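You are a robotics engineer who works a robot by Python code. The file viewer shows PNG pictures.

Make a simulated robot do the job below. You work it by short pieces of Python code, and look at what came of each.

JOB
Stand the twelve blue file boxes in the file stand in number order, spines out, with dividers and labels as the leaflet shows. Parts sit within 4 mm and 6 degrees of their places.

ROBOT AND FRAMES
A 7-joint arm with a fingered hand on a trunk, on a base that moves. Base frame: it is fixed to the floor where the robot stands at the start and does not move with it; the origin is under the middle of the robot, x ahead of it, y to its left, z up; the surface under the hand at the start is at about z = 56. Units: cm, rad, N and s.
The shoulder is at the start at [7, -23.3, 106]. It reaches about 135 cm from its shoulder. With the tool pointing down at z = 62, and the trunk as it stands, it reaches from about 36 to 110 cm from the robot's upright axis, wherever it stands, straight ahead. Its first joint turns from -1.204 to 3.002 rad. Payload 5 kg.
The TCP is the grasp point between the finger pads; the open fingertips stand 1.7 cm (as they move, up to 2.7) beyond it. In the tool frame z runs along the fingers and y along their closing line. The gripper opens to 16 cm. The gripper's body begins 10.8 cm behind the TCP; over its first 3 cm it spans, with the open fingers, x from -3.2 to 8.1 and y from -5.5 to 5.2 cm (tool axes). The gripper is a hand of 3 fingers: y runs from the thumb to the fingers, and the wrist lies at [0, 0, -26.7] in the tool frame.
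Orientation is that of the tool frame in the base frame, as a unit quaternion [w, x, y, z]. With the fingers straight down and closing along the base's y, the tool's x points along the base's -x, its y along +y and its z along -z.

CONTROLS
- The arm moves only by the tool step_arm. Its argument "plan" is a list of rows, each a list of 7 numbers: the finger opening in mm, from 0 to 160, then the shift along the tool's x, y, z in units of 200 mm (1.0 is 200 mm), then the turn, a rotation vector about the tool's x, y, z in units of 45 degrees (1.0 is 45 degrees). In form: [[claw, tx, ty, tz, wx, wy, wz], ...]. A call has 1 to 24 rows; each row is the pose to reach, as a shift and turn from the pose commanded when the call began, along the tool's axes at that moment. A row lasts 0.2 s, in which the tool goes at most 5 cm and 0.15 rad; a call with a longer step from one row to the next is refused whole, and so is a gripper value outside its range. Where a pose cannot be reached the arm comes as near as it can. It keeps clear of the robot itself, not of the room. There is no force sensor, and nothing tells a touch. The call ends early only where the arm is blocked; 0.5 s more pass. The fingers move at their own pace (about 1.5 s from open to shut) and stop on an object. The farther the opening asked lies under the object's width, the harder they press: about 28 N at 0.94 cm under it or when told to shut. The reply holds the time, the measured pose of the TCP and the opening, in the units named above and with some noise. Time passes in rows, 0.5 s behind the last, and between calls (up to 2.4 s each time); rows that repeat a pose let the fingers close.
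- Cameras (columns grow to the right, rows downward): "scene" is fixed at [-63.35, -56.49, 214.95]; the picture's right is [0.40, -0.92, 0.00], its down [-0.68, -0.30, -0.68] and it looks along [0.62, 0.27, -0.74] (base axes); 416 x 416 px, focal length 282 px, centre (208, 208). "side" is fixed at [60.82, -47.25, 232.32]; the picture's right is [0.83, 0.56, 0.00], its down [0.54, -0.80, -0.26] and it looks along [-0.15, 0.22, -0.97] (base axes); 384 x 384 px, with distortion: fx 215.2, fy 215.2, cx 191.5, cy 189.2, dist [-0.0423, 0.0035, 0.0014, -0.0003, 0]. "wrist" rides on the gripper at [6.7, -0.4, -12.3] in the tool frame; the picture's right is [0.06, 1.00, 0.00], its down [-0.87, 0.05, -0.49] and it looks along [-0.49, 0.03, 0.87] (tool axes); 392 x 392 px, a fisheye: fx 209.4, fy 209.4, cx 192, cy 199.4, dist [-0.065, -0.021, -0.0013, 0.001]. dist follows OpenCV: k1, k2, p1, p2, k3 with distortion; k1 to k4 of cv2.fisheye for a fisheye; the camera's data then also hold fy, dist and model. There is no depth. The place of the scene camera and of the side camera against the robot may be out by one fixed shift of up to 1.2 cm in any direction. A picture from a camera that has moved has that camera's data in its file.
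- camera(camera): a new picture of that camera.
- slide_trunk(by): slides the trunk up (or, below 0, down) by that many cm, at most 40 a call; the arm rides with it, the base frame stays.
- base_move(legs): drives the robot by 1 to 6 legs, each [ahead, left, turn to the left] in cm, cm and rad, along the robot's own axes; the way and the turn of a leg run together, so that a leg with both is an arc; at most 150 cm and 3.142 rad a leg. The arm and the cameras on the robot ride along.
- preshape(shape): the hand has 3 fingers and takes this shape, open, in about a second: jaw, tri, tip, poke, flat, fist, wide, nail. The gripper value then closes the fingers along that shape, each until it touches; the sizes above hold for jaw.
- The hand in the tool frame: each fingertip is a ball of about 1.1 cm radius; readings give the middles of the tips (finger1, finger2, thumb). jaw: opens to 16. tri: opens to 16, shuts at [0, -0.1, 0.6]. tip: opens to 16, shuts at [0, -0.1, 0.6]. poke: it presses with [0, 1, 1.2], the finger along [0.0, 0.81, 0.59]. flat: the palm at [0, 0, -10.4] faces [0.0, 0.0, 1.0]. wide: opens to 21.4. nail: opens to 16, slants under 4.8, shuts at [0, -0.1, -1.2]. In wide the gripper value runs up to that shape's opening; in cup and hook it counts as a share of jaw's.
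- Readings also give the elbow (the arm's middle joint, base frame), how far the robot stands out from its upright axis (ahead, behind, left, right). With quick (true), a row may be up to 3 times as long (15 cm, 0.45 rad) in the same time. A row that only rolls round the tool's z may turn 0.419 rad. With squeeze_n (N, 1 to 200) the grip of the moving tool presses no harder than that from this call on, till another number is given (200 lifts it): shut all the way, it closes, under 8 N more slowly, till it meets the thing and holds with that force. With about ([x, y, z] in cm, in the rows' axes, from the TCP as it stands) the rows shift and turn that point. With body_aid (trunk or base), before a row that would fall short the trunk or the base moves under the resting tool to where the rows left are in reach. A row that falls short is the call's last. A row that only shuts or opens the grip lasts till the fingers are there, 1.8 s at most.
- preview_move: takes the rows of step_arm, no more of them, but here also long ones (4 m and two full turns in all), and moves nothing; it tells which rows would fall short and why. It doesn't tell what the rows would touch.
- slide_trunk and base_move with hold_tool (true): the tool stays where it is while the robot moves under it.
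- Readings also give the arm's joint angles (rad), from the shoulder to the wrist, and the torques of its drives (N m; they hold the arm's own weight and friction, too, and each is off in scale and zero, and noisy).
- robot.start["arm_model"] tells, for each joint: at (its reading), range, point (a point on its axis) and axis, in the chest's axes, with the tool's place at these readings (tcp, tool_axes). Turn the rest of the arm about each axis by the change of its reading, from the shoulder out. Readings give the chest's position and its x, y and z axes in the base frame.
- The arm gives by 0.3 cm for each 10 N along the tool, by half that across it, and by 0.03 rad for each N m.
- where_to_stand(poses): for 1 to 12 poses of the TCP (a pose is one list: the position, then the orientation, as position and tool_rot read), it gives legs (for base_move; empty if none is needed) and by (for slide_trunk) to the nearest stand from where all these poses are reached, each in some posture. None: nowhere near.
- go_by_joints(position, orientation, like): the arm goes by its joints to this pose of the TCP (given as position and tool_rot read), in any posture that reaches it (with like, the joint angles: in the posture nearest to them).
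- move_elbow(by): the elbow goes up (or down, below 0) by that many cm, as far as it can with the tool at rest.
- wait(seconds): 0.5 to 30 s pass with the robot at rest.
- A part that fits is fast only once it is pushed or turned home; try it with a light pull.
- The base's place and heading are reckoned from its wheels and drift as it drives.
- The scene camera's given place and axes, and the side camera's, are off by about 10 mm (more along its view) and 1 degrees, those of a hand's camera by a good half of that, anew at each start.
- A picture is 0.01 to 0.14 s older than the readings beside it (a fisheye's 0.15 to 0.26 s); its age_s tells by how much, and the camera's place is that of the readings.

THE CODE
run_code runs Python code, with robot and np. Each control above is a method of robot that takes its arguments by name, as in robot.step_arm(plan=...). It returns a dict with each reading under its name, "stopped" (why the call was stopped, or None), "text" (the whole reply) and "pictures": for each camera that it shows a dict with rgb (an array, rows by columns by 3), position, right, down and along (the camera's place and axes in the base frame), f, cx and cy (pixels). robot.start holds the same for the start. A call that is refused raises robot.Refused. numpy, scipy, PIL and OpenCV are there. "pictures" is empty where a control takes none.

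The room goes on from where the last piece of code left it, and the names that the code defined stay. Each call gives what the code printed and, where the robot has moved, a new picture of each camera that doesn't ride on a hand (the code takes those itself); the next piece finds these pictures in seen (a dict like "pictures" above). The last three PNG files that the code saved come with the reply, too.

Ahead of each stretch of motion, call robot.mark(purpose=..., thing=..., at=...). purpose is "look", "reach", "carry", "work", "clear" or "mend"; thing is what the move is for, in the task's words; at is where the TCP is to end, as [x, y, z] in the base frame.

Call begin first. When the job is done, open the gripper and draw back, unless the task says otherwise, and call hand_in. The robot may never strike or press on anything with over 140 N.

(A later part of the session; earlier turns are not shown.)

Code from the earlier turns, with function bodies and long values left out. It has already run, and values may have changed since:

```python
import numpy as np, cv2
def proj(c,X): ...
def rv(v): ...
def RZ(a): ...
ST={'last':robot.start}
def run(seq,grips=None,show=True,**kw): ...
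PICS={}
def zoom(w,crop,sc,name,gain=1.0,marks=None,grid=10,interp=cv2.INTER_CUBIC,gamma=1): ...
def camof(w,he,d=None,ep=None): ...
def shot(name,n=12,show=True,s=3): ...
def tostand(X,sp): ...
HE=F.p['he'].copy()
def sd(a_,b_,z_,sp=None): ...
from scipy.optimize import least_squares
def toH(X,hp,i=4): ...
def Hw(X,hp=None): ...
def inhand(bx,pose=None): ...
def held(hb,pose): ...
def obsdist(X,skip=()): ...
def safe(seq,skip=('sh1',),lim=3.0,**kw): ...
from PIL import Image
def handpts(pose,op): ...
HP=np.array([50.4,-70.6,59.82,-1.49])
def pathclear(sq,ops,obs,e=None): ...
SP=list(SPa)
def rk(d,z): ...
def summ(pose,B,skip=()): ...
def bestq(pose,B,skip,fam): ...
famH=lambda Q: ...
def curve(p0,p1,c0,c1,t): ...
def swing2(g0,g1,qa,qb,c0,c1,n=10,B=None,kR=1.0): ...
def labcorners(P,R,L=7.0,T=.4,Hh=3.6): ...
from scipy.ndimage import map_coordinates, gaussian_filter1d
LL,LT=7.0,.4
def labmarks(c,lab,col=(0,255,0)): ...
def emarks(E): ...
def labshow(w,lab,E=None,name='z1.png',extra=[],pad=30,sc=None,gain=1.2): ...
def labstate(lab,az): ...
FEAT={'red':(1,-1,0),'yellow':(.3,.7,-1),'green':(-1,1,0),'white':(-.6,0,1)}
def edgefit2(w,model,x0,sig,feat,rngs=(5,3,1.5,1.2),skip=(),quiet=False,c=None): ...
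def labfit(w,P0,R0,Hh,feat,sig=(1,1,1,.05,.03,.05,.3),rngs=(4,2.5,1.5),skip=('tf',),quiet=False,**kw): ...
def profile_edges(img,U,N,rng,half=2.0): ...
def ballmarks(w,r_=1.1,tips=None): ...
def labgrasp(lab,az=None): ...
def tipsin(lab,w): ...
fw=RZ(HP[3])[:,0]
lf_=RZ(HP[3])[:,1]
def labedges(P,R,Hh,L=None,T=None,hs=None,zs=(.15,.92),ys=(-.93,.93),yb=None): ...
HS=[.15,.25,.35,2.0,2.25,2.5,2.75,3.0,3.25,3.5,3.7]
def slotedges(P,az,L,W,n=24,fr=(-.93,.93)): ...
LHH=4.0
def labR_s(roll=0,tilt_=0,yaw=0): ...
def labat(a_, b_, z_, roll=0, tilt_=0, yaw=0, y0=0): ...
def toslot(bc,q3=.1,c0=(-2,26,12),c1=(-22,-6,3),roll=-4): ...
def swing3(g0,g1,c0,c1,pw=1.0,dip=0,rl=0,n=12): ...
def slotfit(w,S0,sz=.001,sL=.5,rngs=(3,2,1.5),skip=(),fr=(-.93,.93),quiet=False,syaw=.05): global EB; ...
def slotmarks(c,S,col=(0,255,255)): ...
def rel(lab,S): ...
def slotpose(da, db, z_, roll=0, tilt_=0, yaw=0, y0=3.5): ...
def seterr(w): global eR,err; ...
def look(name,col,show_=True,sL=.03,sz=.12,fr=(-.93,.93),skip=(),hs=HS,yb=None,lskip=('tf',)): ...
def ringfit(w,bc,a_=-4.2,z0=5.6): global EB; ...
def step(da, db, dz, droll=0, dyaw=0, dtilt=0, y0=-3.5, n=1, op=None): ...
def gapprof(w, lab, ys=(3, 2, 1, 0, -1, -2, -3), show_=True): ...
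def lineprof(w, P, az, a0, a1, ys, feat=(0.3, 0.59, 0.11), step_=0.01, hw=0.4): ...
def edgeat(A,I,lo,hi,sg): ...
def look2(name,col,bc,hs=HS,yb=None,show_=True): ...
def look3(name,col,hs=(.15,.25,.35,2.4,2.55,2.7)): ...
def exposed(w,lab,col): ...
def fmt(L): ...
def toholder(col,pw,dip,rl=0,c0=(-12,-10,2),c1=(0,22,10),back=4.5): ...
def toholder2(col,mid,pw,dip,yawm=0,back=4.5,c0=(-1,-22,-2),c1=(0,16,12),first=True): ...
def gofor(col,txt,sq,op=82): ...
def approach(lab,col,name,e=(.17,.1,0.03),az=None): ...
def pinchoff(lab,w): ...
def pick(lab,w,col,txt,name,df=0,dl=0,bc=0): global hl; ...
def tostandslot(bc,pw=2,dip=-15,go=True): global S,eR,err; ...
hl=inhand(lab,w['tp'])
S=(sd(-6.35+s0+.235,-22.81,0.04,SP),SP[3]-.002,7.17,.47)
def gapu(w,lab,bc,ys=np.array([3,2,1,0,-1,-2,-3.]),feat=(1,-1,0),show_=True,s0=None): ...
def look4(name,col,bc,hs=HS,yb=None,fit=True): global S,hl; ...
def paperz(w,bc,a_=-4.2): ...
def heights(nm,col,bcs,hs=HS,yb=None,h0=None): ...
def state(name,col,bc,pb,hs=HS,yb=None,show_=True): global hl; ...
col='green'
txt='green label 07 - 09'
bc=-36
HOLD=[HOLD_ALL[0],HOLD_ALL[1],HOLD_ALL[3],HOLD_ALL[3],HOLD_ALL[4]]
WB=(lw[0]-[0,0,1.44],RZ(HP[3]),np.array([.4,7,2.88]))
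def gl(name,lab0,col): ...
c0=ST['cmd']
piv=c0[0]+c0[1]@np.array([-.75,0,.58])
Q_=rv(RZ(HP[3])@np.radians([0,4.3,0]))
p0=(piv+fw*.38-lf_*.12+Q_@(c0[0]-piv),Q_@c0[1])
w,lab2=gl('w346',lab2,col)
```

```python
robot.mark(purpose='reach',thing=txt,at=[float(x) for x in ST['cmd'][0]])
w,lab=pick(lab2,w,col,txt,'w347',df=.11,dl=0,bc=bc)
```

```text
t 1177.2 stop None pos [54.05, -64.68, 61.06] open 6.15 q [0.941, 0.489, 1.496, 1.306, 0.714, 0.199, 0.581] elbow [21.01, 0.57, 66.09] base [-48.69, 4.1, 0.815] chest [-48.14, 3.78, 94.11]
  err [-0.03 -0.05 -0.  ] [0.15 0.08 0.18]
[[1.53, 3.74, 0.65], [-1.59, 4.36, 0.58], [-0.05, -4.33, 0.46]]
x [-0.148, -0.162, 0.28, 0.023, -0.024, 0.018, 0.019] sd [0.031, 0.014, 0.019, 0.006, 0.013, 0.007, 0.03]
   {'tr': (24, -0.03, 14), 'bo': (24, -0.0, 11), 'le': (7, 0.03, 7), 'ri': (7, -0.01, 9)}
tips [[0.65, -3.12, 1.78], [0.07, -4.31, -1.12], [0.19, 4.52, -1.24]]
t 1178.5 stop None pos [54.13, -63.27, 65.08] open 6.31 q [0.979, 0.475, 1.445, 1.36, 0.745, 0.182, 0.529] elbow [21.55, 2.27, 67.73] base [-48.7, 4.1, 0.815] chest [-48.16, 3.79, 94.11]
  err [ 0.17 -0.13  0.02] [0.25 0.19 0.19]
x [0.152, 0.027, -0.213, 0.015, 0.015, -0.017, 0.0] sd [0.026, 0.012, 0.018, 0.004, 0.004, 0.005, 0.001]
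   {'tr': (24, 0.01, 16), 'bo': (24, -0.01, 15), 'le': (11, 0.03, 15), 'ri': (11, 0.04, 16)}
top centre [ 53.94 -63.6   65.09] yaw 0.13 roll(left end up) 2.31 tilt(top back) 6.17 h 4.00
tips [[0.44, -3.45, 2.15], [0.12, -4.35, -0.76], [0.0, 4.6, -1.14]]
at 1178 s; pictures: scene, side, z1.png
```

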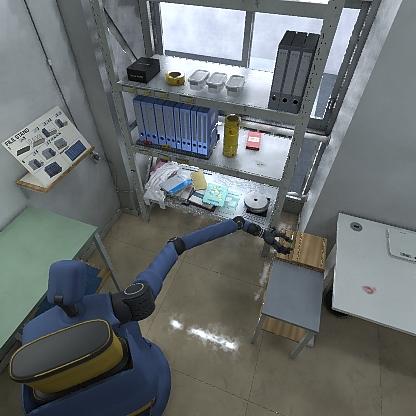

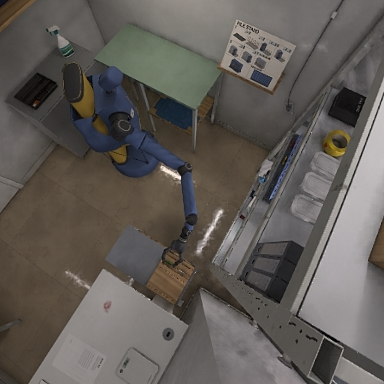

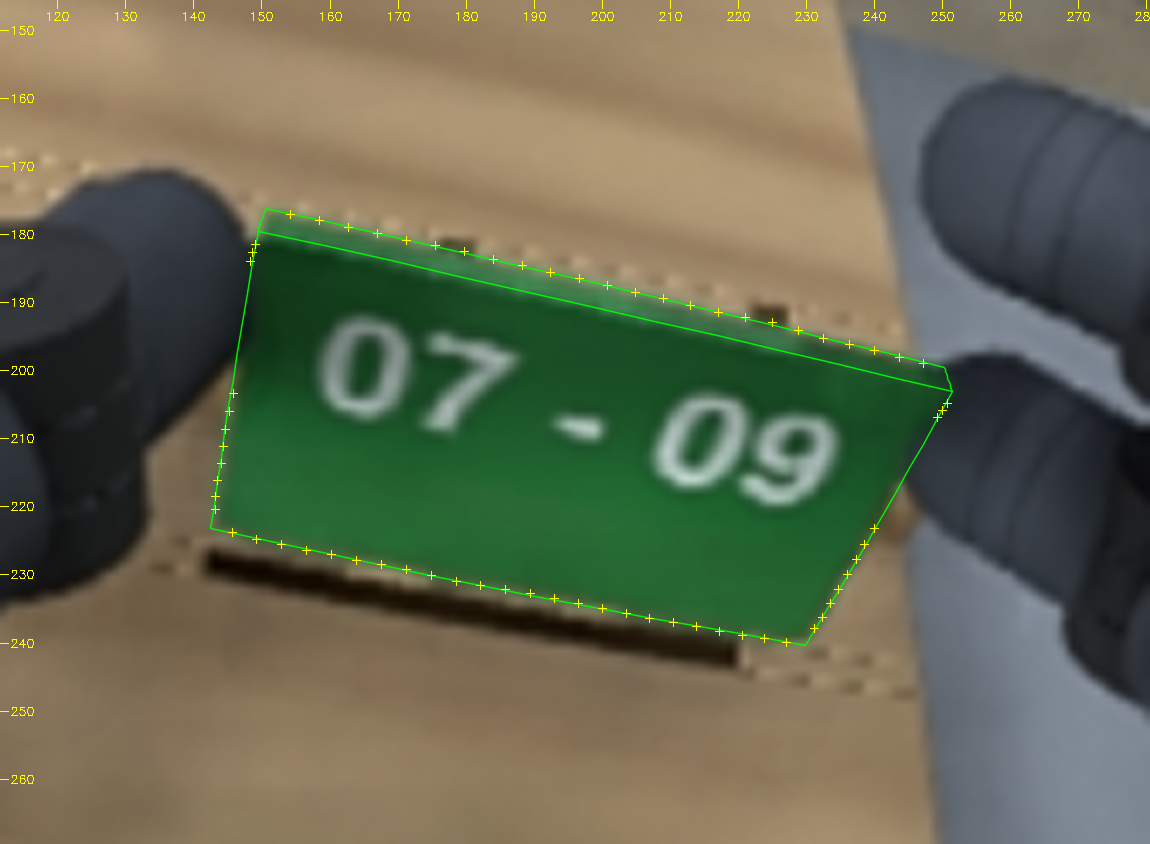

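```python
sq=tostandslot(bc)
print([tostand(p_[0],SP)[0].round(1).tolist() for p_ in sq[-8:]])
```

```text
{'ok': True, 'q': array([ 1.03,  0.23,  0.37,  1.35,  0.54, -0.82,  0.87]), 'm': 0.51, 'cl': (8.5, 'sh1', 25)}
26 [[ 0.94  0.45  1.45  1.4   0.7   0.12  0.53]
 [ 0.71  0.2   1.41  1.92  0.08 -0.61  0.71]
 [ 0.73  0.2   1.25  1.99 -0.45 -0.91  1.15]
 [ 0.94  0.14  0.89  1.84 -0.1  -1.12  0.87]
 [ 1.02  0.22  0.36  1.39  0.57 -0.84  0.85]]
6.9
hand clear [5.3, 6.7, 8.3, 10.0, 12.1, 14.8, 18.1, 21.7, 25.5, 29.2, 32.9, 36.6, 34.3, 30.6, 27.0, 23.7, 20.6, 18.0, 16.0, 14.0, 11.7, 9.6, 7.4, 5.3, 3.1, 1.6]
[[-21.4, -57.8, 6.2], [-19.9, -53.7, 7.4], [-18.2, -49.5, 7.9], [-16.1, -45.5, 7.6], [-13.7, -41.6, 7.2], [-11.5, -37.6, 6.8], [-9.2, -35.7, 6.1], [-7.8, -35.7, 5.4]]
at 1178 s; pictures: none, as the robot has not moved
```

```python
r=run(sq)
w,lab,Sn=look('w348',col,sz=.07)
zoom(w,(110,150,280,280),6,'z2.png',gain=2.2)
```

```text
t 1185.4 stop None pos [81.4, 26.82, 97.17] open 6.31 q [0.969, 0.372, 0.166, 1.365, 0.508, -0.916, 1.141] elbow [19.26, 11.29, 67.76] base [-48.69, 4.1, 0.815] chest [-48.2, 3.92, 94.09]
  err [ 0.17 -0.04 -0.27] [-0.15  0.21  0.13]
x [0.104, 0.015, -0.005, -0.006, 0.047, -0.001, 0.0] sd [0.03, 0.011, 0.02, 0.004, 0.005, 0.005, 0.001]
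   {'tr': (12, -0.15, 2), 'bo': (24, -0.03, 6), 'le': (11, 0.0, 4), 'ri': (10, -0.01, 4)}
x [-0.228, -0.062, 0.074, -0.006, 7.195, 0.453] sd [0.055, 0.022, 0.06, 0.003, 0.028, 0.016]
   {'bk': (17, -0.07, 7), 'fr': (24, -0.01, 7), 'le': (3, -0.17, 5), 'ri': (1, -0.37, 3)}
slot [[ -6.58 -36.06   0.11]]
bottom left (a,b-3.5,z) [-0.675, 0.272, 1.405]  right (a,b+3.5,z) [-0.625, 0.289, 0.918]  top [-0.45, 0.0, 5.15] yaw 0.41 roll 3.99 tilt 2.90
at 1185 s; pictures: scene, side, z1.png, z2.png
```

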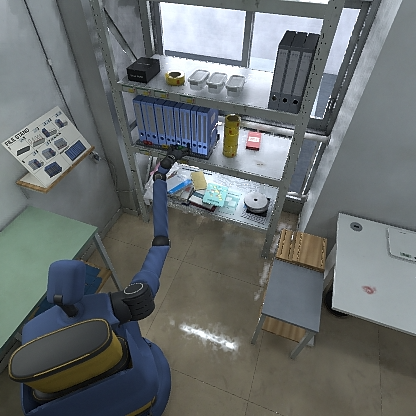

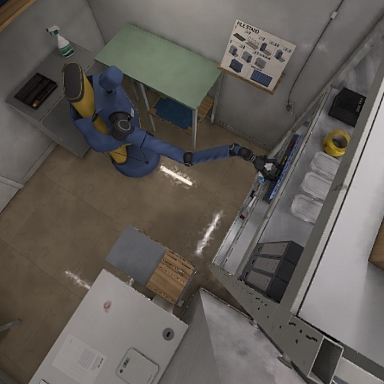

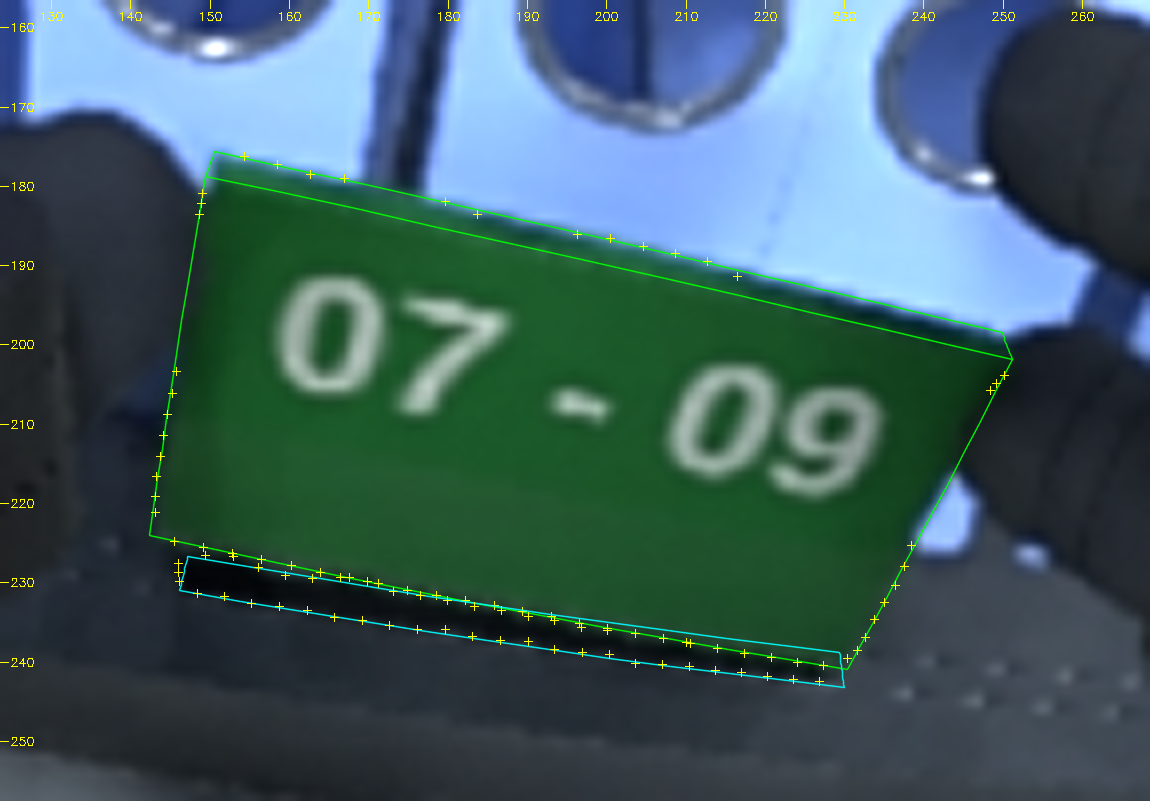

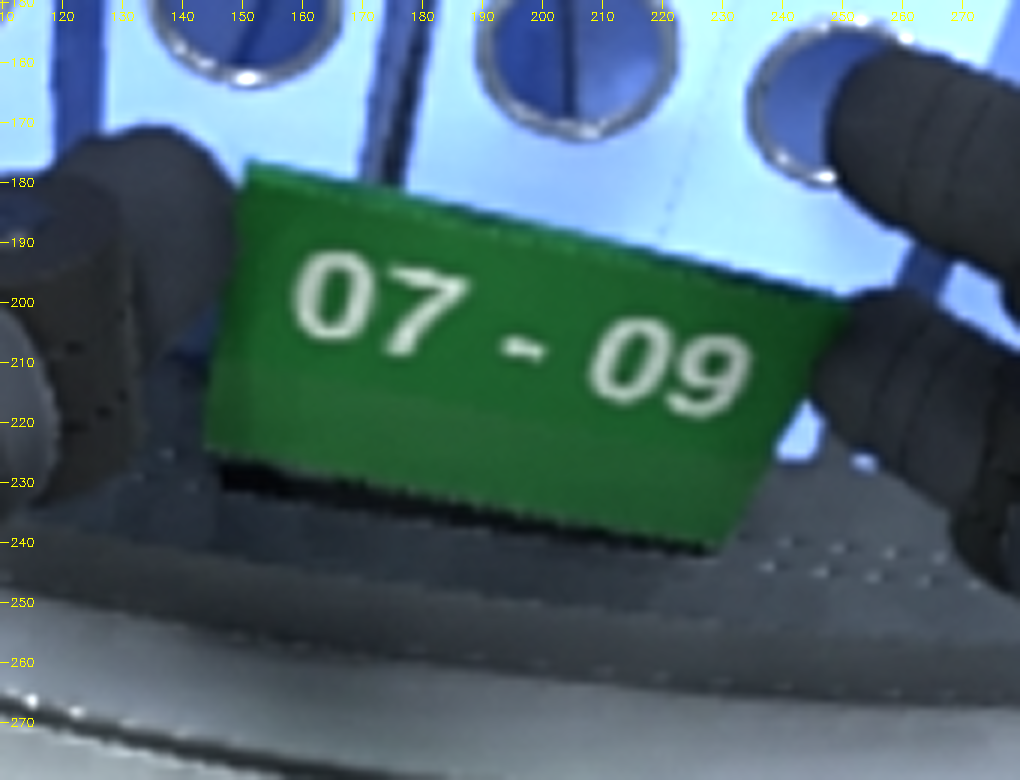

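```python
for ft in [(-.3,1,-.7),(-.5,1,-.5),(0,1,-1)]:
    FEAT['green']=ft; l0=held(hl,w['tp'])
    lab,E=labfit(w,l0[0],l0[1],LHH,col,sig=(.1,.1,.2,.05,.04,.02,.001),hs=HS,rngs=(5,3,2,1.5)); rel(lab,Sn); print(tipsin(lab,w))
FEAT['green']=(-.5,1,-.5)
w,lab=state('w349',col,bc,-36.05)
w,lab=look4('w349b',col,bc)
```

```text
x [0.114, -0.007, -0.014, -0.0, 0.048, -0.0, 0.0] sd [0.028, 0.012, 0.018, 0.004, 0.004, 0.005, 0.001]
   {'tr': (24, 0.0, 13), 'bo': (24, -0.01, 5), 'le': (11, 0.02, 6), 'ri': (10, -0.03, 5)}
bottom left (a,b-3.5,z) [-0.673, 0.272, 1.418]  right (a,b+3.5,z) [-0.618, 0.293, 0.888]  top [-0.44, -0.02, 5.14] yaw 0.44 roll 4.33 tilt 2.99
[[0.22, -3.44, 2.17], [0.04, -4.34, -0.74], [-0.06, 4.61, -1.13]]
x [0.116, -0.006, -0.02, 0.0, 0.047, -0.0, -0.0] sd [0.029, 0.012, 0.019, 0.004, 0.004, 0.005, 0.001]
   {'tr': (24, -0.01, 10), 'bo': (24, -0.02, 6), 'le': (11, -0.01, 6), 'ri': (11, -0.07, 5)}
bottom left (a,b-3.5,z) [-0.667, 0.275, 1.413]  right (a,b+3.5,z) [-0.612, 0.296, 0.881]  top [-0.43, -0.02, 5.13] yaw 0.45 roll 4.35 tilt 2.93
[[0.22, -3.44, 2.18], [0.04, -4.34, -0.73], [-0.06, 4.6, -1.13]]
x [0.106, -0.009, -0.007, 0.0, 0.048, 0.0, 0.0] sd [0.03, 0.013, 0.019, 0.004, 0.004, 0.006, 0.001]
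   {'tr': (24, 0.0, 18), 'bo': (24, 0.0, 5), 'le': (11, 0.0, 6), 'ri': (10, 0.0, 6)}
bottom left (a,b-3.5,z) [-0.681, 0.27, 1.425]  right (a,b+3.5,z) [-0.622, 0.291, 0.895]  top [-0.45, -0.02, 5.14] yaw 0.49 roll 4.34 tilt 2.95
[[0.23, -3.44, 2.17], [0.05, -4.34, -0.75], [-0.05, 4.61, -1.14]]
x [0.114, -0.005, -0.018, -0.0, 0.047, -0.001, -0.0] sd [0.029, 0.011, 0.019, 0.004, 0.004, 0.005, 0.001]
   {'tr': (24, -0.01, 10), 'bo': (24, -0.02, 6), 'le': (11, 0.0, 6), 'ri': (11, -0.07, 5)}
base -2.898 slot front -0.342 (2.556) [-0.35 -0.35 -0.34 -0.33 -0.35 -0.36 -0.36] u [0.65 0.58 0.52 0.46 0.38 0.31 0.24] ends L,R [0.69 0.21]
corner heights L,R [1.34 0.81] k 0.90 delta* R -0.526  (at y=2: -0.525) yaw 0.02 roll 4.33 tilt 2.88 tips [[0.23, -3.44, 2.18], [0.04, -4.34, -0.74], [-0.06, 4.6, -1.13]]
x [0.121, -0.003, -0.023, -0.0, 0.048, -0.002, -0.0] sd [0.029, 0.012, 0.019, 0.004, 0.004, 0.005, 0.001]
   {'tr': (24, -0.01, 10), 'bo': (24, -0.01, 6), 'le': (11, 0.01, 6), 'ri': (11, -0.08, 5)}
base -2.897 slot front -0.341 (2.556) [-0.35 -0.35 -0.34 -0.33 -0.35 -0.36 -0.36] u [0.65 0.58 0.52 0.46 0.38 0.3  0.23] ends L,R [0.69 0.2 ]
x [0.112, 0.057, -0.175, -0.0, 7.111, 0.469] sd [0.069, 0.018, 0.053, 0.001, 0.026, 0.1]
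   {'fr': (24, -0.03, 6), 'le': (3, 0.41, 5), 'ri': (3, 0.33, 5)}
slot fit [[ -6.34 -35.94  -0.13]]
bottom left (a,b-3.5,z) [-0.868, 0.162, 1.656]  right (a,b+3.5,z) [-0.871, 0.182, 1.129]  top [-0.66, -0.13, 5.38] yaw -0.02 roll 4.32 tilt 2.94
bottom left (a,b-3.5,z) [-0.756, 0.163, 1.481]  right (a,b+3.5,z) [-0.759, 0.183, 0.954]  top [-0.55, -0.13, 5.2] yaw -0.03 roll 4.32 tilt 2.94
tips [[0.22, -3.44, 2.18], [0.04, -4.34, -0.73], [-0.07, 4.6, -1.12]]
at 1185 s; pictures: z1.png, z2.png
```

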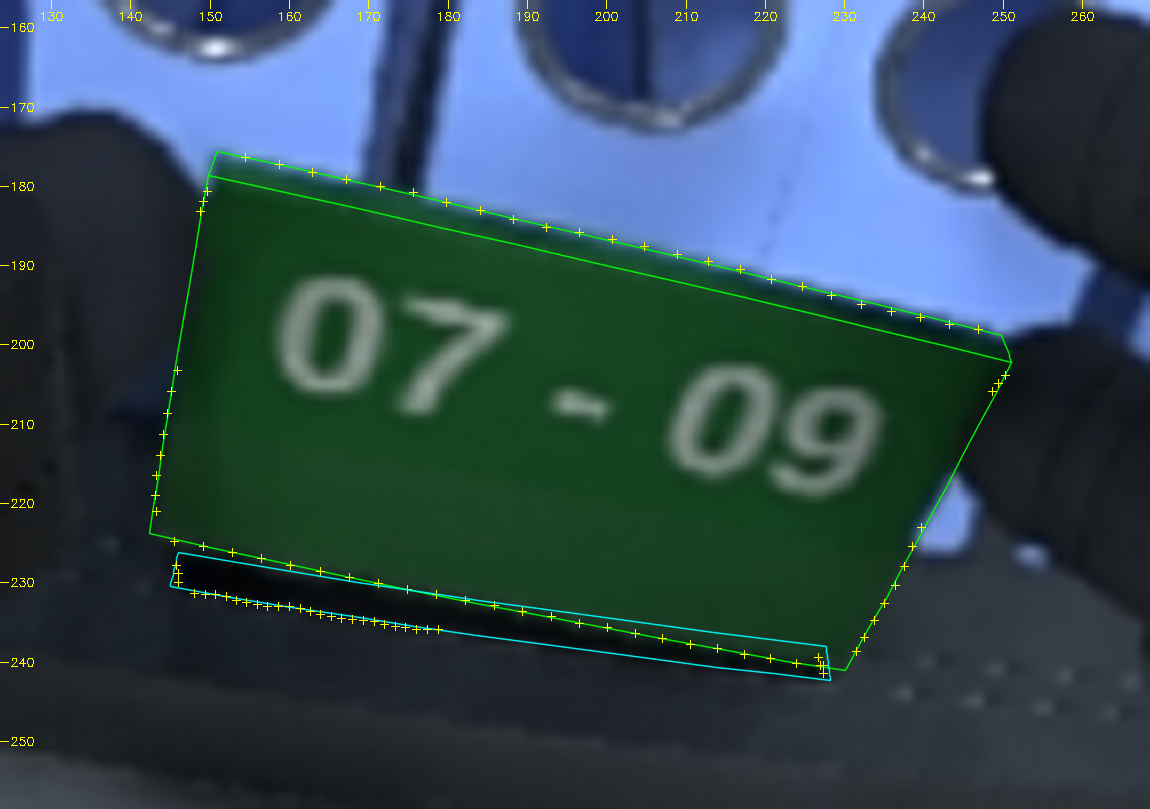

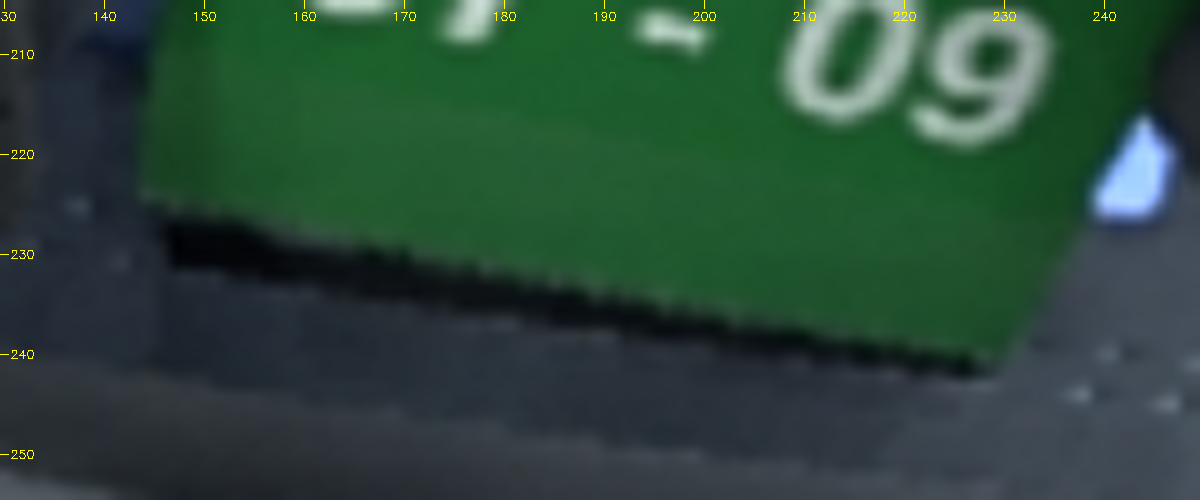

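```python
def textreg(wa,wb,hl_,ys=(-2.9,2.9),zs=(-2.3,-.45),feat=(1,0,0)):
    # pose change (label axes) of the held label between two pictures, from its print
    la=held(hl_,wa['tp']); lb=held(hl_,wb['tp']); ca=camof(wa,HE); cb=camof(wb,HE)
    yy,zz=np.meshgrid(np.linspace(*ys,160),np.linspace(*zs,50)); X=np.c_[np.full(yy.size,-.2),yy.ravel(),zz.ravel()]
    Ia=np.asarray(wa['rgb'],np.float32)@np.array(feat,np.float32); Ib=np.asarray(wb['rgb'],np.float32)@np.array(feat,np.float32)
    Ua=proj(ca,X@la[1].T+la[0]); A=map_coordinates(Ia,[Ua[:,1],Ua[:,0]],order=3); Y=yy.ravel()/3; Z=zz.ravel()+1.4
    def f(x):
        Xb=(X-[0,0,-1])@rv(x[3:6]).T+[0,0,-1]+x[:3]; Ub=proj(cb,Xb@lb[1].T+lb[0]); B=map_coordinates(Ib,[Ub[:,1],Ub[:,0]],order=3)
        M=np.c_[B,B*Y,B*Y*Y,B*Z,np.ones_like(B),Y,Y*Y,Z]; return A-M@np.linalg.lstsq(M,A,rcond=None)[0]
    o=least_squares(f,np.zeros(6),diff_step=None,x_scale=[.1,.1,.1,.03,.03,.03],jac='3-point'); print('shift',o.x[:3].round(3),'turn deg',np.degrees(o.x[3:]).round(2),'rms',o.fun.std().round(2)); return o.x
textreg(PICS['w347'],PICS['w349'],hl); textreg(PICS['w348'],PICS['w349'],hl)
l0=held(hl,w['tp']); hl_s=inhand(lab,w['tp'])
```

```text
shift [0.05 0.   0.02] turn deg [-0.01  2.34  0.16] rms 4.52
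shift [-0.  0.  0.] turn deg [-0.01 -0.   -0.01] rms 0.29
at 1185 s; pictures: none, as the robot has not moved
```

```python
hl=hl_s
for dt in (0,-1.5):
    pe=step(.63,-.2,-2.0,droll=-4.3,dtilt=dt)[0]; X,rad=handpts(pe,63); Xs=tostand(X,SP); print(dt,'lowest',(Xs[:,2]-rad).min().round(2),Xs[(Xs[:,2]-rad).argmin()].round(1),'nearest spine',(Xs[:,0]+rad).max().round(2),obsdist(X,('stack','trolley'))[0])
```

```text
0 lowest 0.51 [-18.8 -31.5   1.5] nearest spine -5.21 2.4
-1.5 lowest 0.2 [-18.9 -31.5   1.2] nearest spine -5.38 2.4
at 1185 s; pictures: none, as the robot has not moved
```

```python
r=run(step(.3,0,-.15,dtilt=-.8)+step(.55,0,-.36,droll=.2,dtilt=-1.6))
w,lab=state('w350',col,bc,-36.05); rel(lab,S)
```

```text
t 1186.4 stop None pos [81.81, 26.69, 96.95] open 6.31 q [0.956, 0.365, 0.185, 1.363, 0.48, -0.869, 1.159] elbow [18.79, 11.19, 67.17] base [-48.69, 4.1, 0.815] chest [-48.2, 3.93, 94.09]
  err [ 0.15 -0.19 -0.13] [ 0.15 -0.05  0.13]
x [0.009, -0.002, -0.007, -0.0, 0.0, 0.0, -0.0] sd [0.031, 0.012, 0.018, 0.004, 0.005, 0.006, 0.001]
   {'tr': (24, 0.01, 10), 'bo': (24, 0.0, 5), 'le': (11, -0.04, 6), 'ri': (11, -0.05, 5)}
base -2.941 slot front -0.468 (2.473) [-0.47 -0.46 -0.47 -0.47 -0.48 -0.48 -0.47] u [1.18 1.09 1.02 0.94 0.86 0.79 0.71] ends L,R [1.21 0.68]
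corner heights L,R [1.23 0.64] k 0.96 delta* R 0.059  (at y=2: 0.037) yaw 0.19 roll 4.81 tilt 1.08 tips [[0.21, -3.44, 2.19], [0.03, -4.34, -0.73], [-0.08, 4.6, -1.12]]
bottom left (a,b-3.5,z) [-0.249, 0.118, 1.287]  right (a,b+3.5,z) [-0.225, 0.143, 0.7]  top [-0.16, -0.2, 4.98] yaw 0.19 roll 4.81 tilt 1.08
at 1186 s; pictures: scene, side, z1.png, z2.png
```

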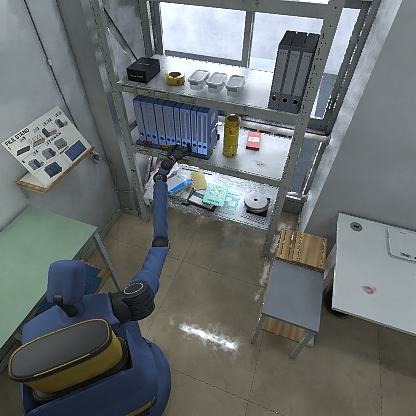

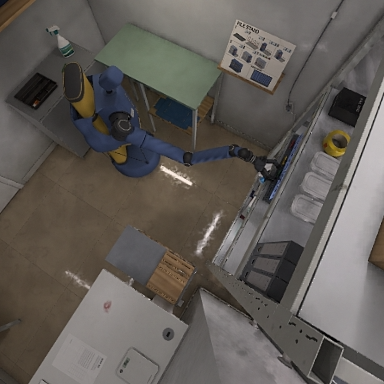

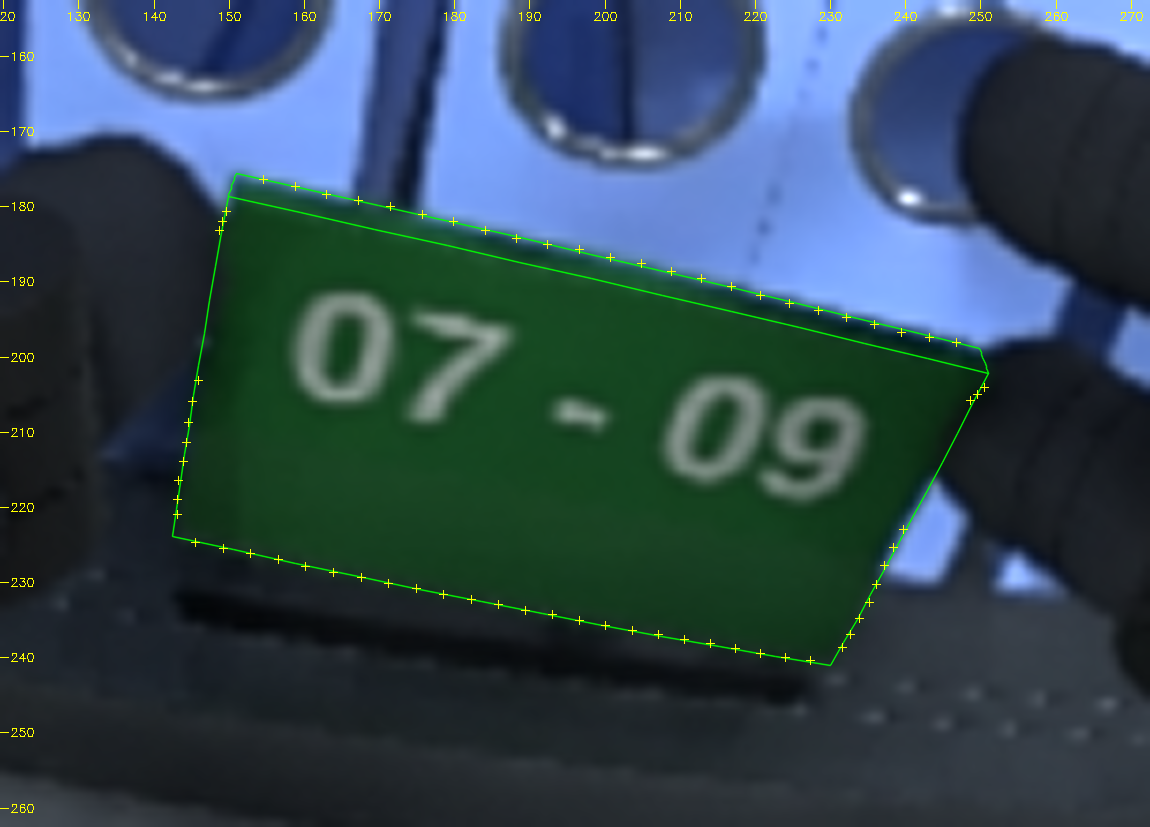

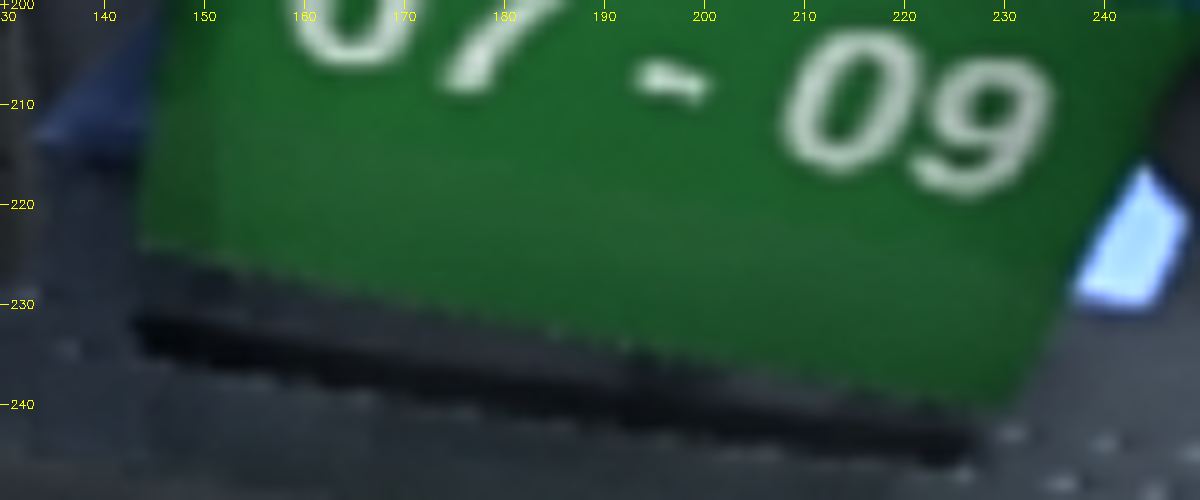

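```python
def slot2(w,lab,pb):
    z0=paperz(w,pb)-9.53; s_=tostand(S[0],SP)[0]; out=None
    for sz,sL in ((.001,.1),(.2,.01)):
        Sn,E2=slotfit(w,(sd(s_[0]-.15,s_[1],z0,SP),S[1],7.17,.47),sz=sz,sL=sL,syaw=.005,rngs=(3,2,1.5)); print('slot',tostand(Sn[0],SP).round(2),'z0',round(z0,2)); rel(lab,Sn)
        if out is None: out=(Sn,E2)
    labshow(w,lab,None,extra=slotmarks(camof(w,HE),out[0])+emarks(out[1]),pad=18,gain=2); return out[0]
Sn=slot2(w,lab,-36.05)
```

```text
x [-0.085, 0.046, -0.0, -0.003, 7.077, 0.431] sd [0.006, 0.015, 0.001, 0.003, 0.029, 0.011]
   {'bk': (23, -0.0, 5), 'fr': (24, -0.04, 6), 'le': (3, 0.04, 5), 'ri': (3, 0.07, 4)}
slot [[ -6.69 -35.9    0.1 ]] z0 0.1
bottom left (a,b-3.5,z) [-0.025, 0.073, 1.229]  right (a,b+3.5,z) [0.021, 0.097, 0.642]  top [0.07, -0.25, 4.92] yaw 0.38 roll 4.81 tilt 1.10
x [0.066, 0.024, -0.163, -0.003, 7.169, 0.437] sd [0.049, 0.017, 0.053, 0.003, 0.01, 0.012]
   {'bk': (23, -0.0, 5), 'fr': (24, -0.04, 6), 'le': (3, 0.03, 5), 'ri': (3, 0.06, 4)}
slot [[ -6.54 -35.92  -0.07]] z0 0.1
bottom left (a,b-3.5,z) [-0.176, 0.094, 1.392]  right (a,b+3.5,z) [-0.13, 0.119, 0.805]  top [-0.08, -0.23, 5.08] yaw 0.38 roll 4.81 tilt 1.10
at 1186 s; pictures: z1.png
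```

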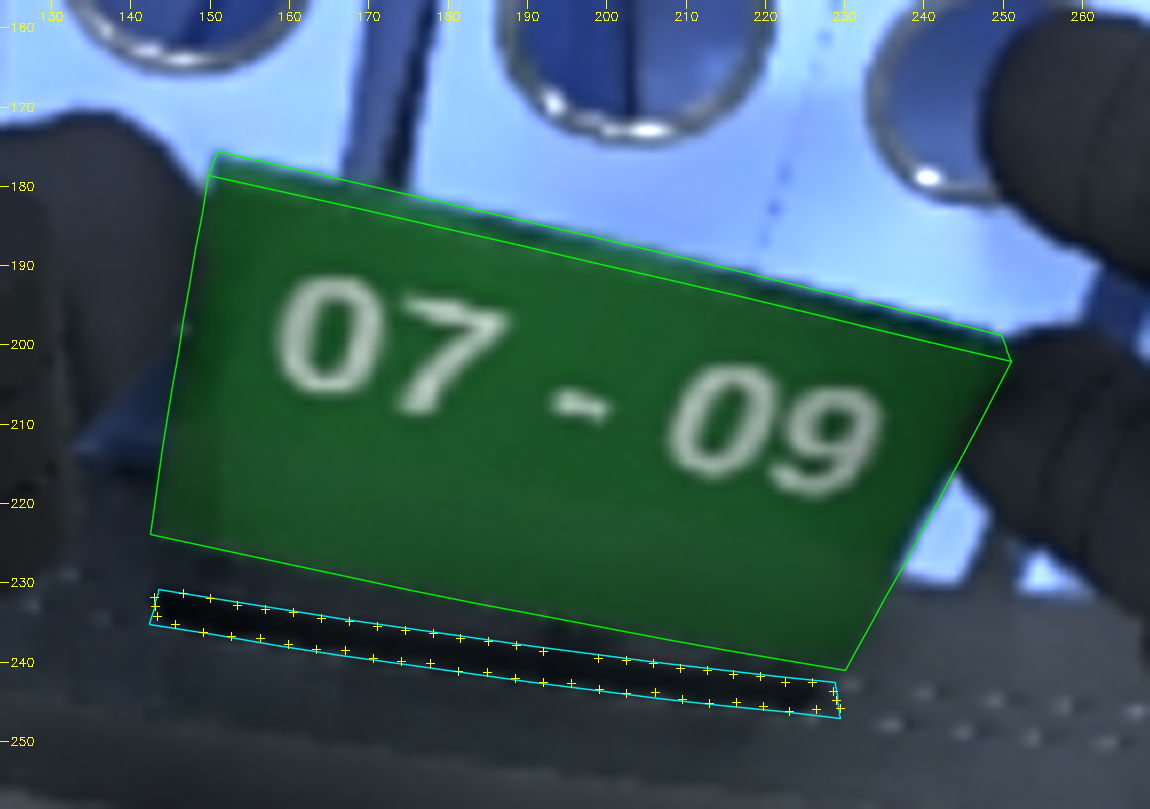

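```python
S=(Sn[0],S[1],7.17,.47)
r=run(step(.02,.03,-.25)+step(.04,.05,-.47))
w,lab=state('w351',col,bc,-36.05); rel(lab,S)
```

```text
t 1187.2 stop None pos [82.03, 26.87, 96.73] open 6.31 q [0.953, 0.361, 0.187, 1.361, 0.48, -0.864, 1.161] elbow [18.61, 11.34, 67.0] base [-48.69, 4.1, 0.815] chest [-48.2, 3.93, 94.09]
  err [ 0.33 -0.07  0.12] [ 0.15 -0.05  0.13]
x [-0.013, -0.002, 0.004, 0.001, -0.004, 0.001, -0.0] sd [0.03, 0.012, 0.018, 0.004, 0.004, 0.005, 0.001]
   {'tr': (24, 0.01, 10), 'bo': (24, 0.01, 5), 'le': (11, -0.02, 6), 'ri': (11, -0.1, 5)}
base -2.795 slot front -0.281 (2.515) [-0.28 -0.27 -0.29 -0.28 -0.32 -0.28 -0.28] u [0.83 0.75 0.67 0.61 0.52 0.45 0.38] ends L,R [0.87 0.34]
corner heights L,R [0.84 0.25] k 0.96 delta* R 0.098  (at y=2: 0.070) yaw 0.24 roll 4.82 tilt 0.83 tips [[0.24, -3.44, 2.18], [0.05, -4.34, -0.73], [-0.06, 4.6, -1.13]]
bottom left (a,b-3.5,z) [0.114, 0.219, 0.955]  right (a,b+3.5,z) [0.143, 0.243, 0.366]  top [0.19, -0.11, 4.65] yaw 0.24 roll 4.82 tilt 0.83
at 1187 s; pictures: scene, side, z1.png, z2.png
```

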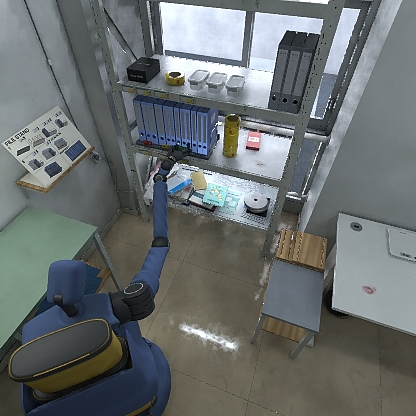

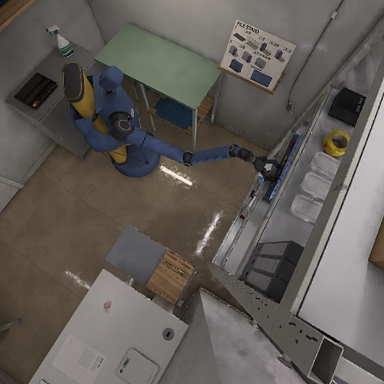

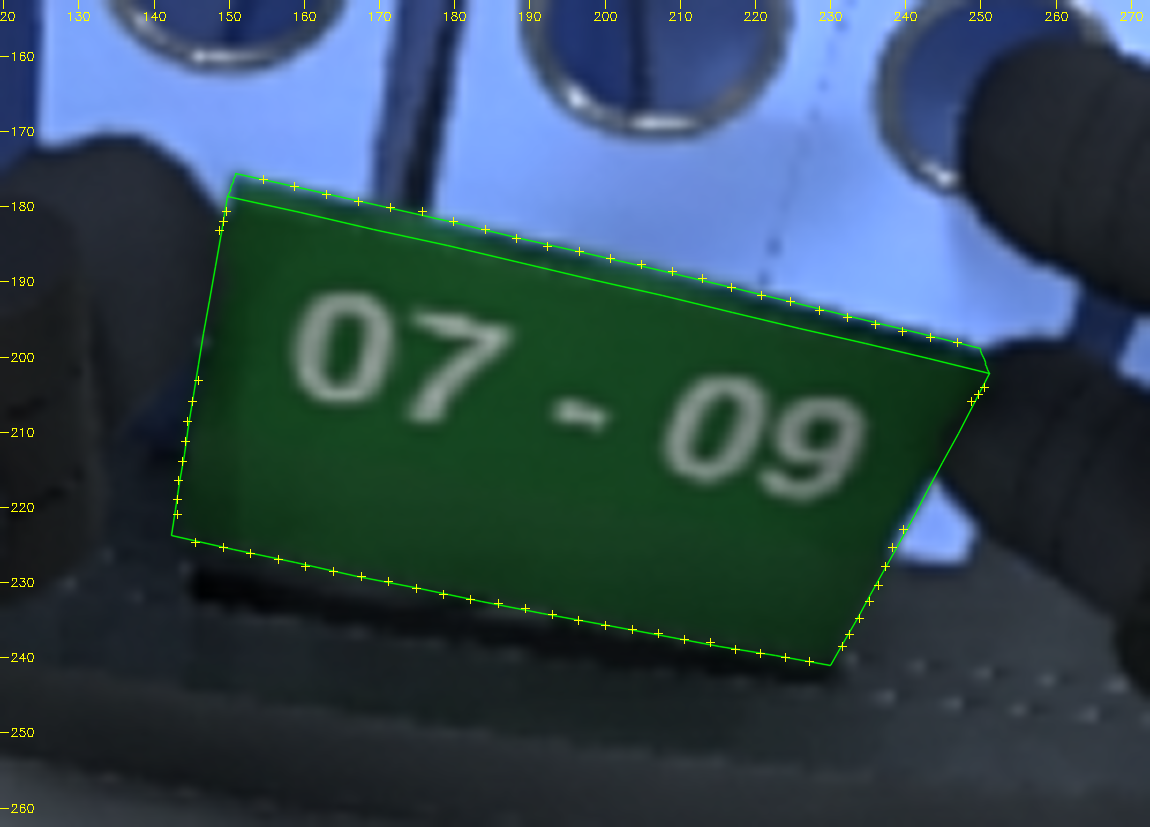

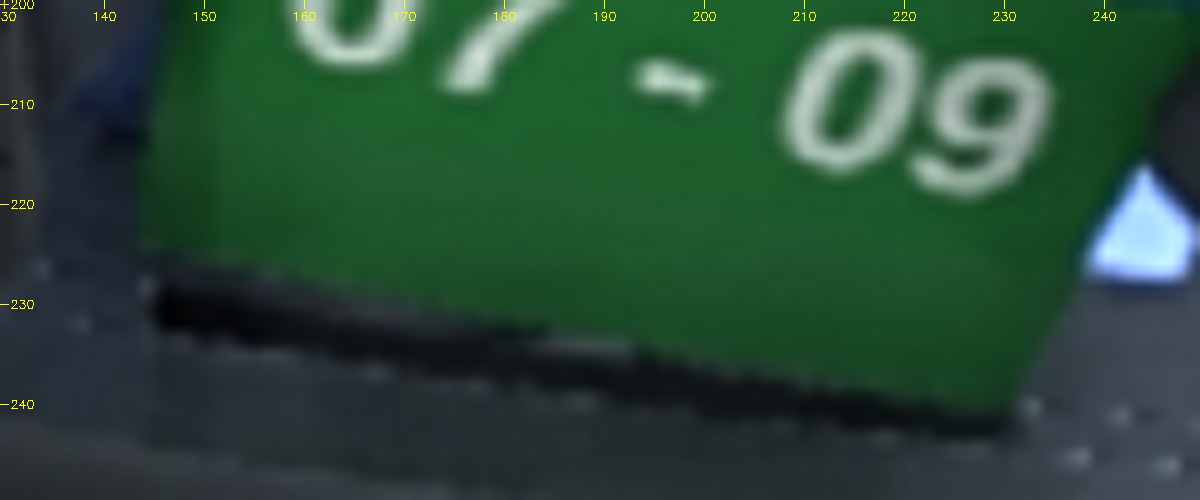

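```python
robot.mark(purpose='work',thing=txt,at=[float(x) for x in step(0,-.25,-1.4)[0][0]])
r=run(step(0,0,-.18)+step(0,-.01,-.36)+step(0,-.02,-.52))
w,lab=look3('w352',col); textreg(PICS['w351'],w,hl); zoom(w,(130,200,250,250),10,'z2.png',gain=2.2)
C=tostand(np.array([[0,3.5,-4],[0,-3.5,-4]])@lab[1].T+lab[0],SP); print('corner heights',(9.53-(paperz(w,-36.05)-C[:,2])).round(2))
```

```text
t 1188.3 stop None pos [81.91, 26.65, 96.09] open 6.29 q [0.946, 0.36, 0.19, 1.367, 0.478, -0.862, 1.162] elbow [18.08, 11.47, 66.46] base [-48.69, 4.1, 0.815] chest [-48.2, 3.93, 94.09]
  err [ 0.21 -0.27 -0.  ] [ 0.09 -0.04  0.38]
x [0.008, 0.008, 0.082, -0.021, 0.006, -0.001, 0.0] sd [0.025, 0.01, 0.015, 0.003, 0.009, 0.005, 0.001]
   {'tr': (24, -0.03, 10), 'le': (6, 0.02, 6), 'ri': (6, 0.0, 4)}
bottom left (a,b-3.5,z) [0.067, 0.019, 0.35]  right (a,b+3.5,z) [0.099, 0.033, -0.086]  top [0.18, -0.22, 4.12] yaw 0.26 roll 3.57 tilt 1.42
tips [[0.2, -3.49, 2.03], [0.04, -4.33, -0.91], [-0.08, 4.62, -1.11]]
shift [ 0.01 -0.01  0.07] turn deg [-1.5   1.42 -0.3 ] rms 3.14
corner heights [ 0.35 -0.09]
at 1188 s; pictures: scene, side, z1.png, z2.png
```

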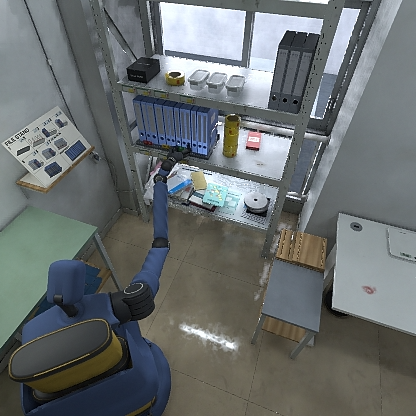

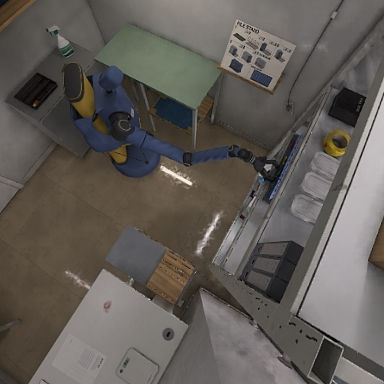

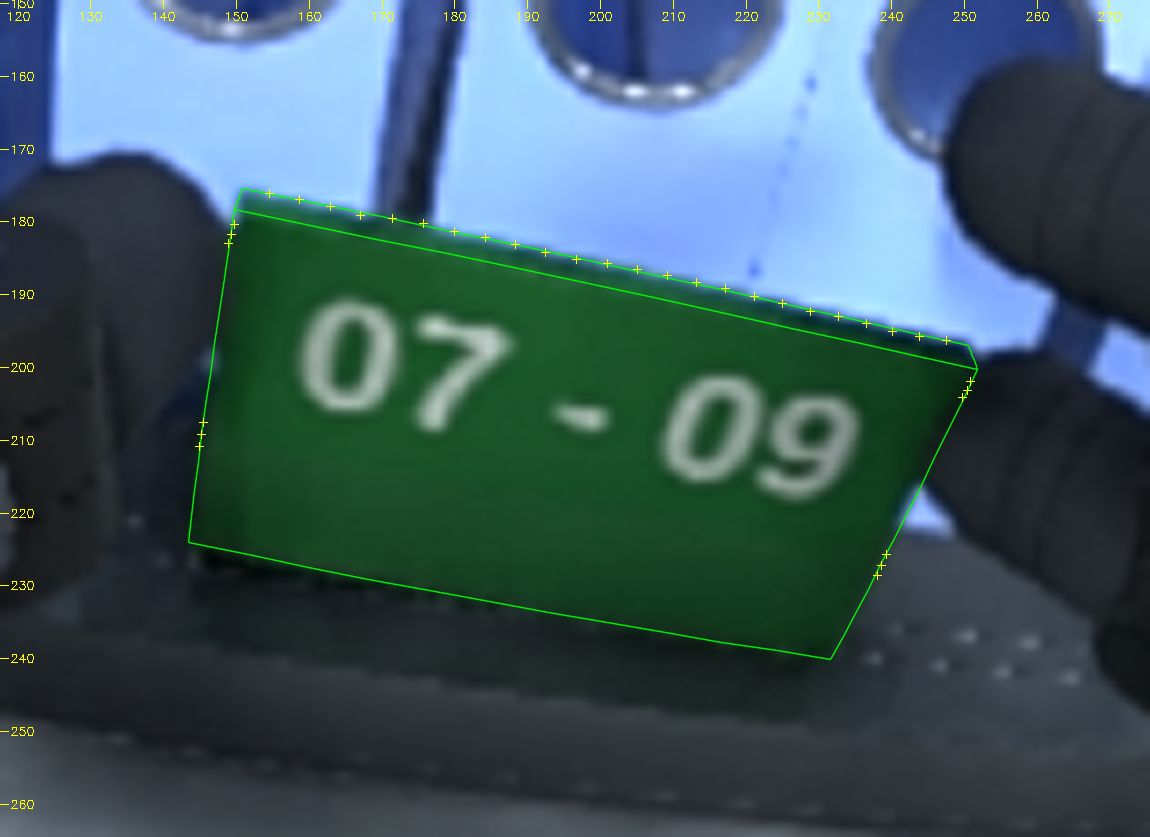

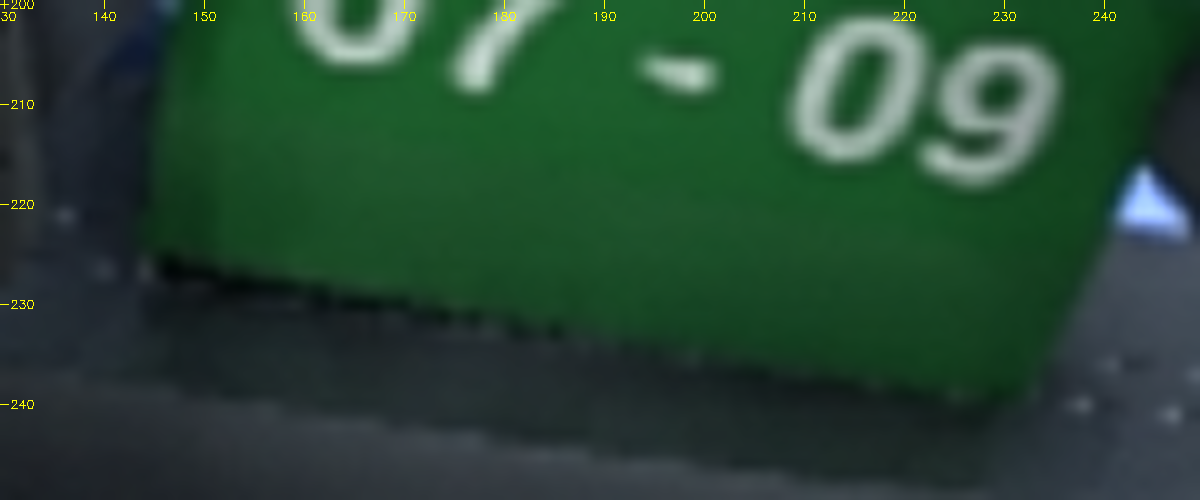

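```python
ys=np.array([3.2,2.8,2.4,2,1.5,1,.5,0,-.5,-1,-1.5,-2,-2.5,-3,-3.3])
for nm,bc_,ft in (('w351',-36,FEAT['green']),('w352',-36,FEAT['green']),('w330',-23,FEAT['yellow']),('w332',-23,FEAT['yellow'])):
    w_=PICS[nm]; P=sd(-6.35,bc_,0,SP); az=SP[3]-.003; A,I=lineprof(w_,P,az,-3.4,1.6,ys); _,Ic=lineprof(w_,P,az,-3.4,1.6,ys,feat=ft)
    pb=np.mean([edgeat(A,i,-3.1,-2.15,-1) for i in I[:8]])
    le=np.array([edgeat(A,i,-.9,1.5,1) for i in Ic]); sf=np.array([edgeat(A,i,pb+2.1,pb+2.7,-1) for i in I])
    print(nm,'pb',round(pb,3),'\n le-pb',(le-pb).round(2),'\n sf-pb',(sf-pb).round(2))
a=zoom(PICS['w352'],(195,222,245,252),22,None,gain=4); b=zoom(PICS['w351'],(195,222,245,252),22,None,gain=4)
Image.fromarray(np.vstack([a,b])).save('z1.png')
```

```text
w351 pb -2.792 
 le-pb [3.4  3.36 3.32 3.3  3.27 3.21 3.18 3.15 3.1  3.07 3.04 2.99 2.94 2.92 2.95] 
 sf-pb [2.51 2.51 2.52 2.52 2.51 2.51 2.52 2.51 2.47 2.47 2.5  2.51 2.51 2.51 2.51]
w352 pb -2.899 
 le-pb [2.84 2.81 2.79 2.78 2.76 2.72 2.7  2.69 2.66 2.63 2.6  2.58 2.56 2.55 2.58] 
 sf-pb [2.58 2.56 2.54 2.55 2.55 2.54 2.54 2.11 2.11 2.16 2.21 2.27 2.08 2.09 2.14]
w330 pb -2.992 
 le-pb [2.98 2.95 2.92 2.89 2.86 2.83 2.79 2.76 2.72 2.67 2.64 2.6  2.56 2.6  3.19] 
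 sf-pb [2.61 2.6  2.58 2.57 2.57 2.55 2.55 2.54 2.5  2.09 2.21 2.23 2.26 2.58 2.58]
w332 pb -2.963 
 le-pb [2.86 2.83 2.8  2.77 2.73 2.71 2.67 2.62 2.6  2.59 2.59 2.59 2.6  2.61 2.64] 
 sf-pb [2.6  2.58 2.57 2.55 2.52 2.29 2.3  2.3  2.28 2.26 2.2  2.06 2.17 2.26 2.27]
at 1188 s; pictures: z1.png
```

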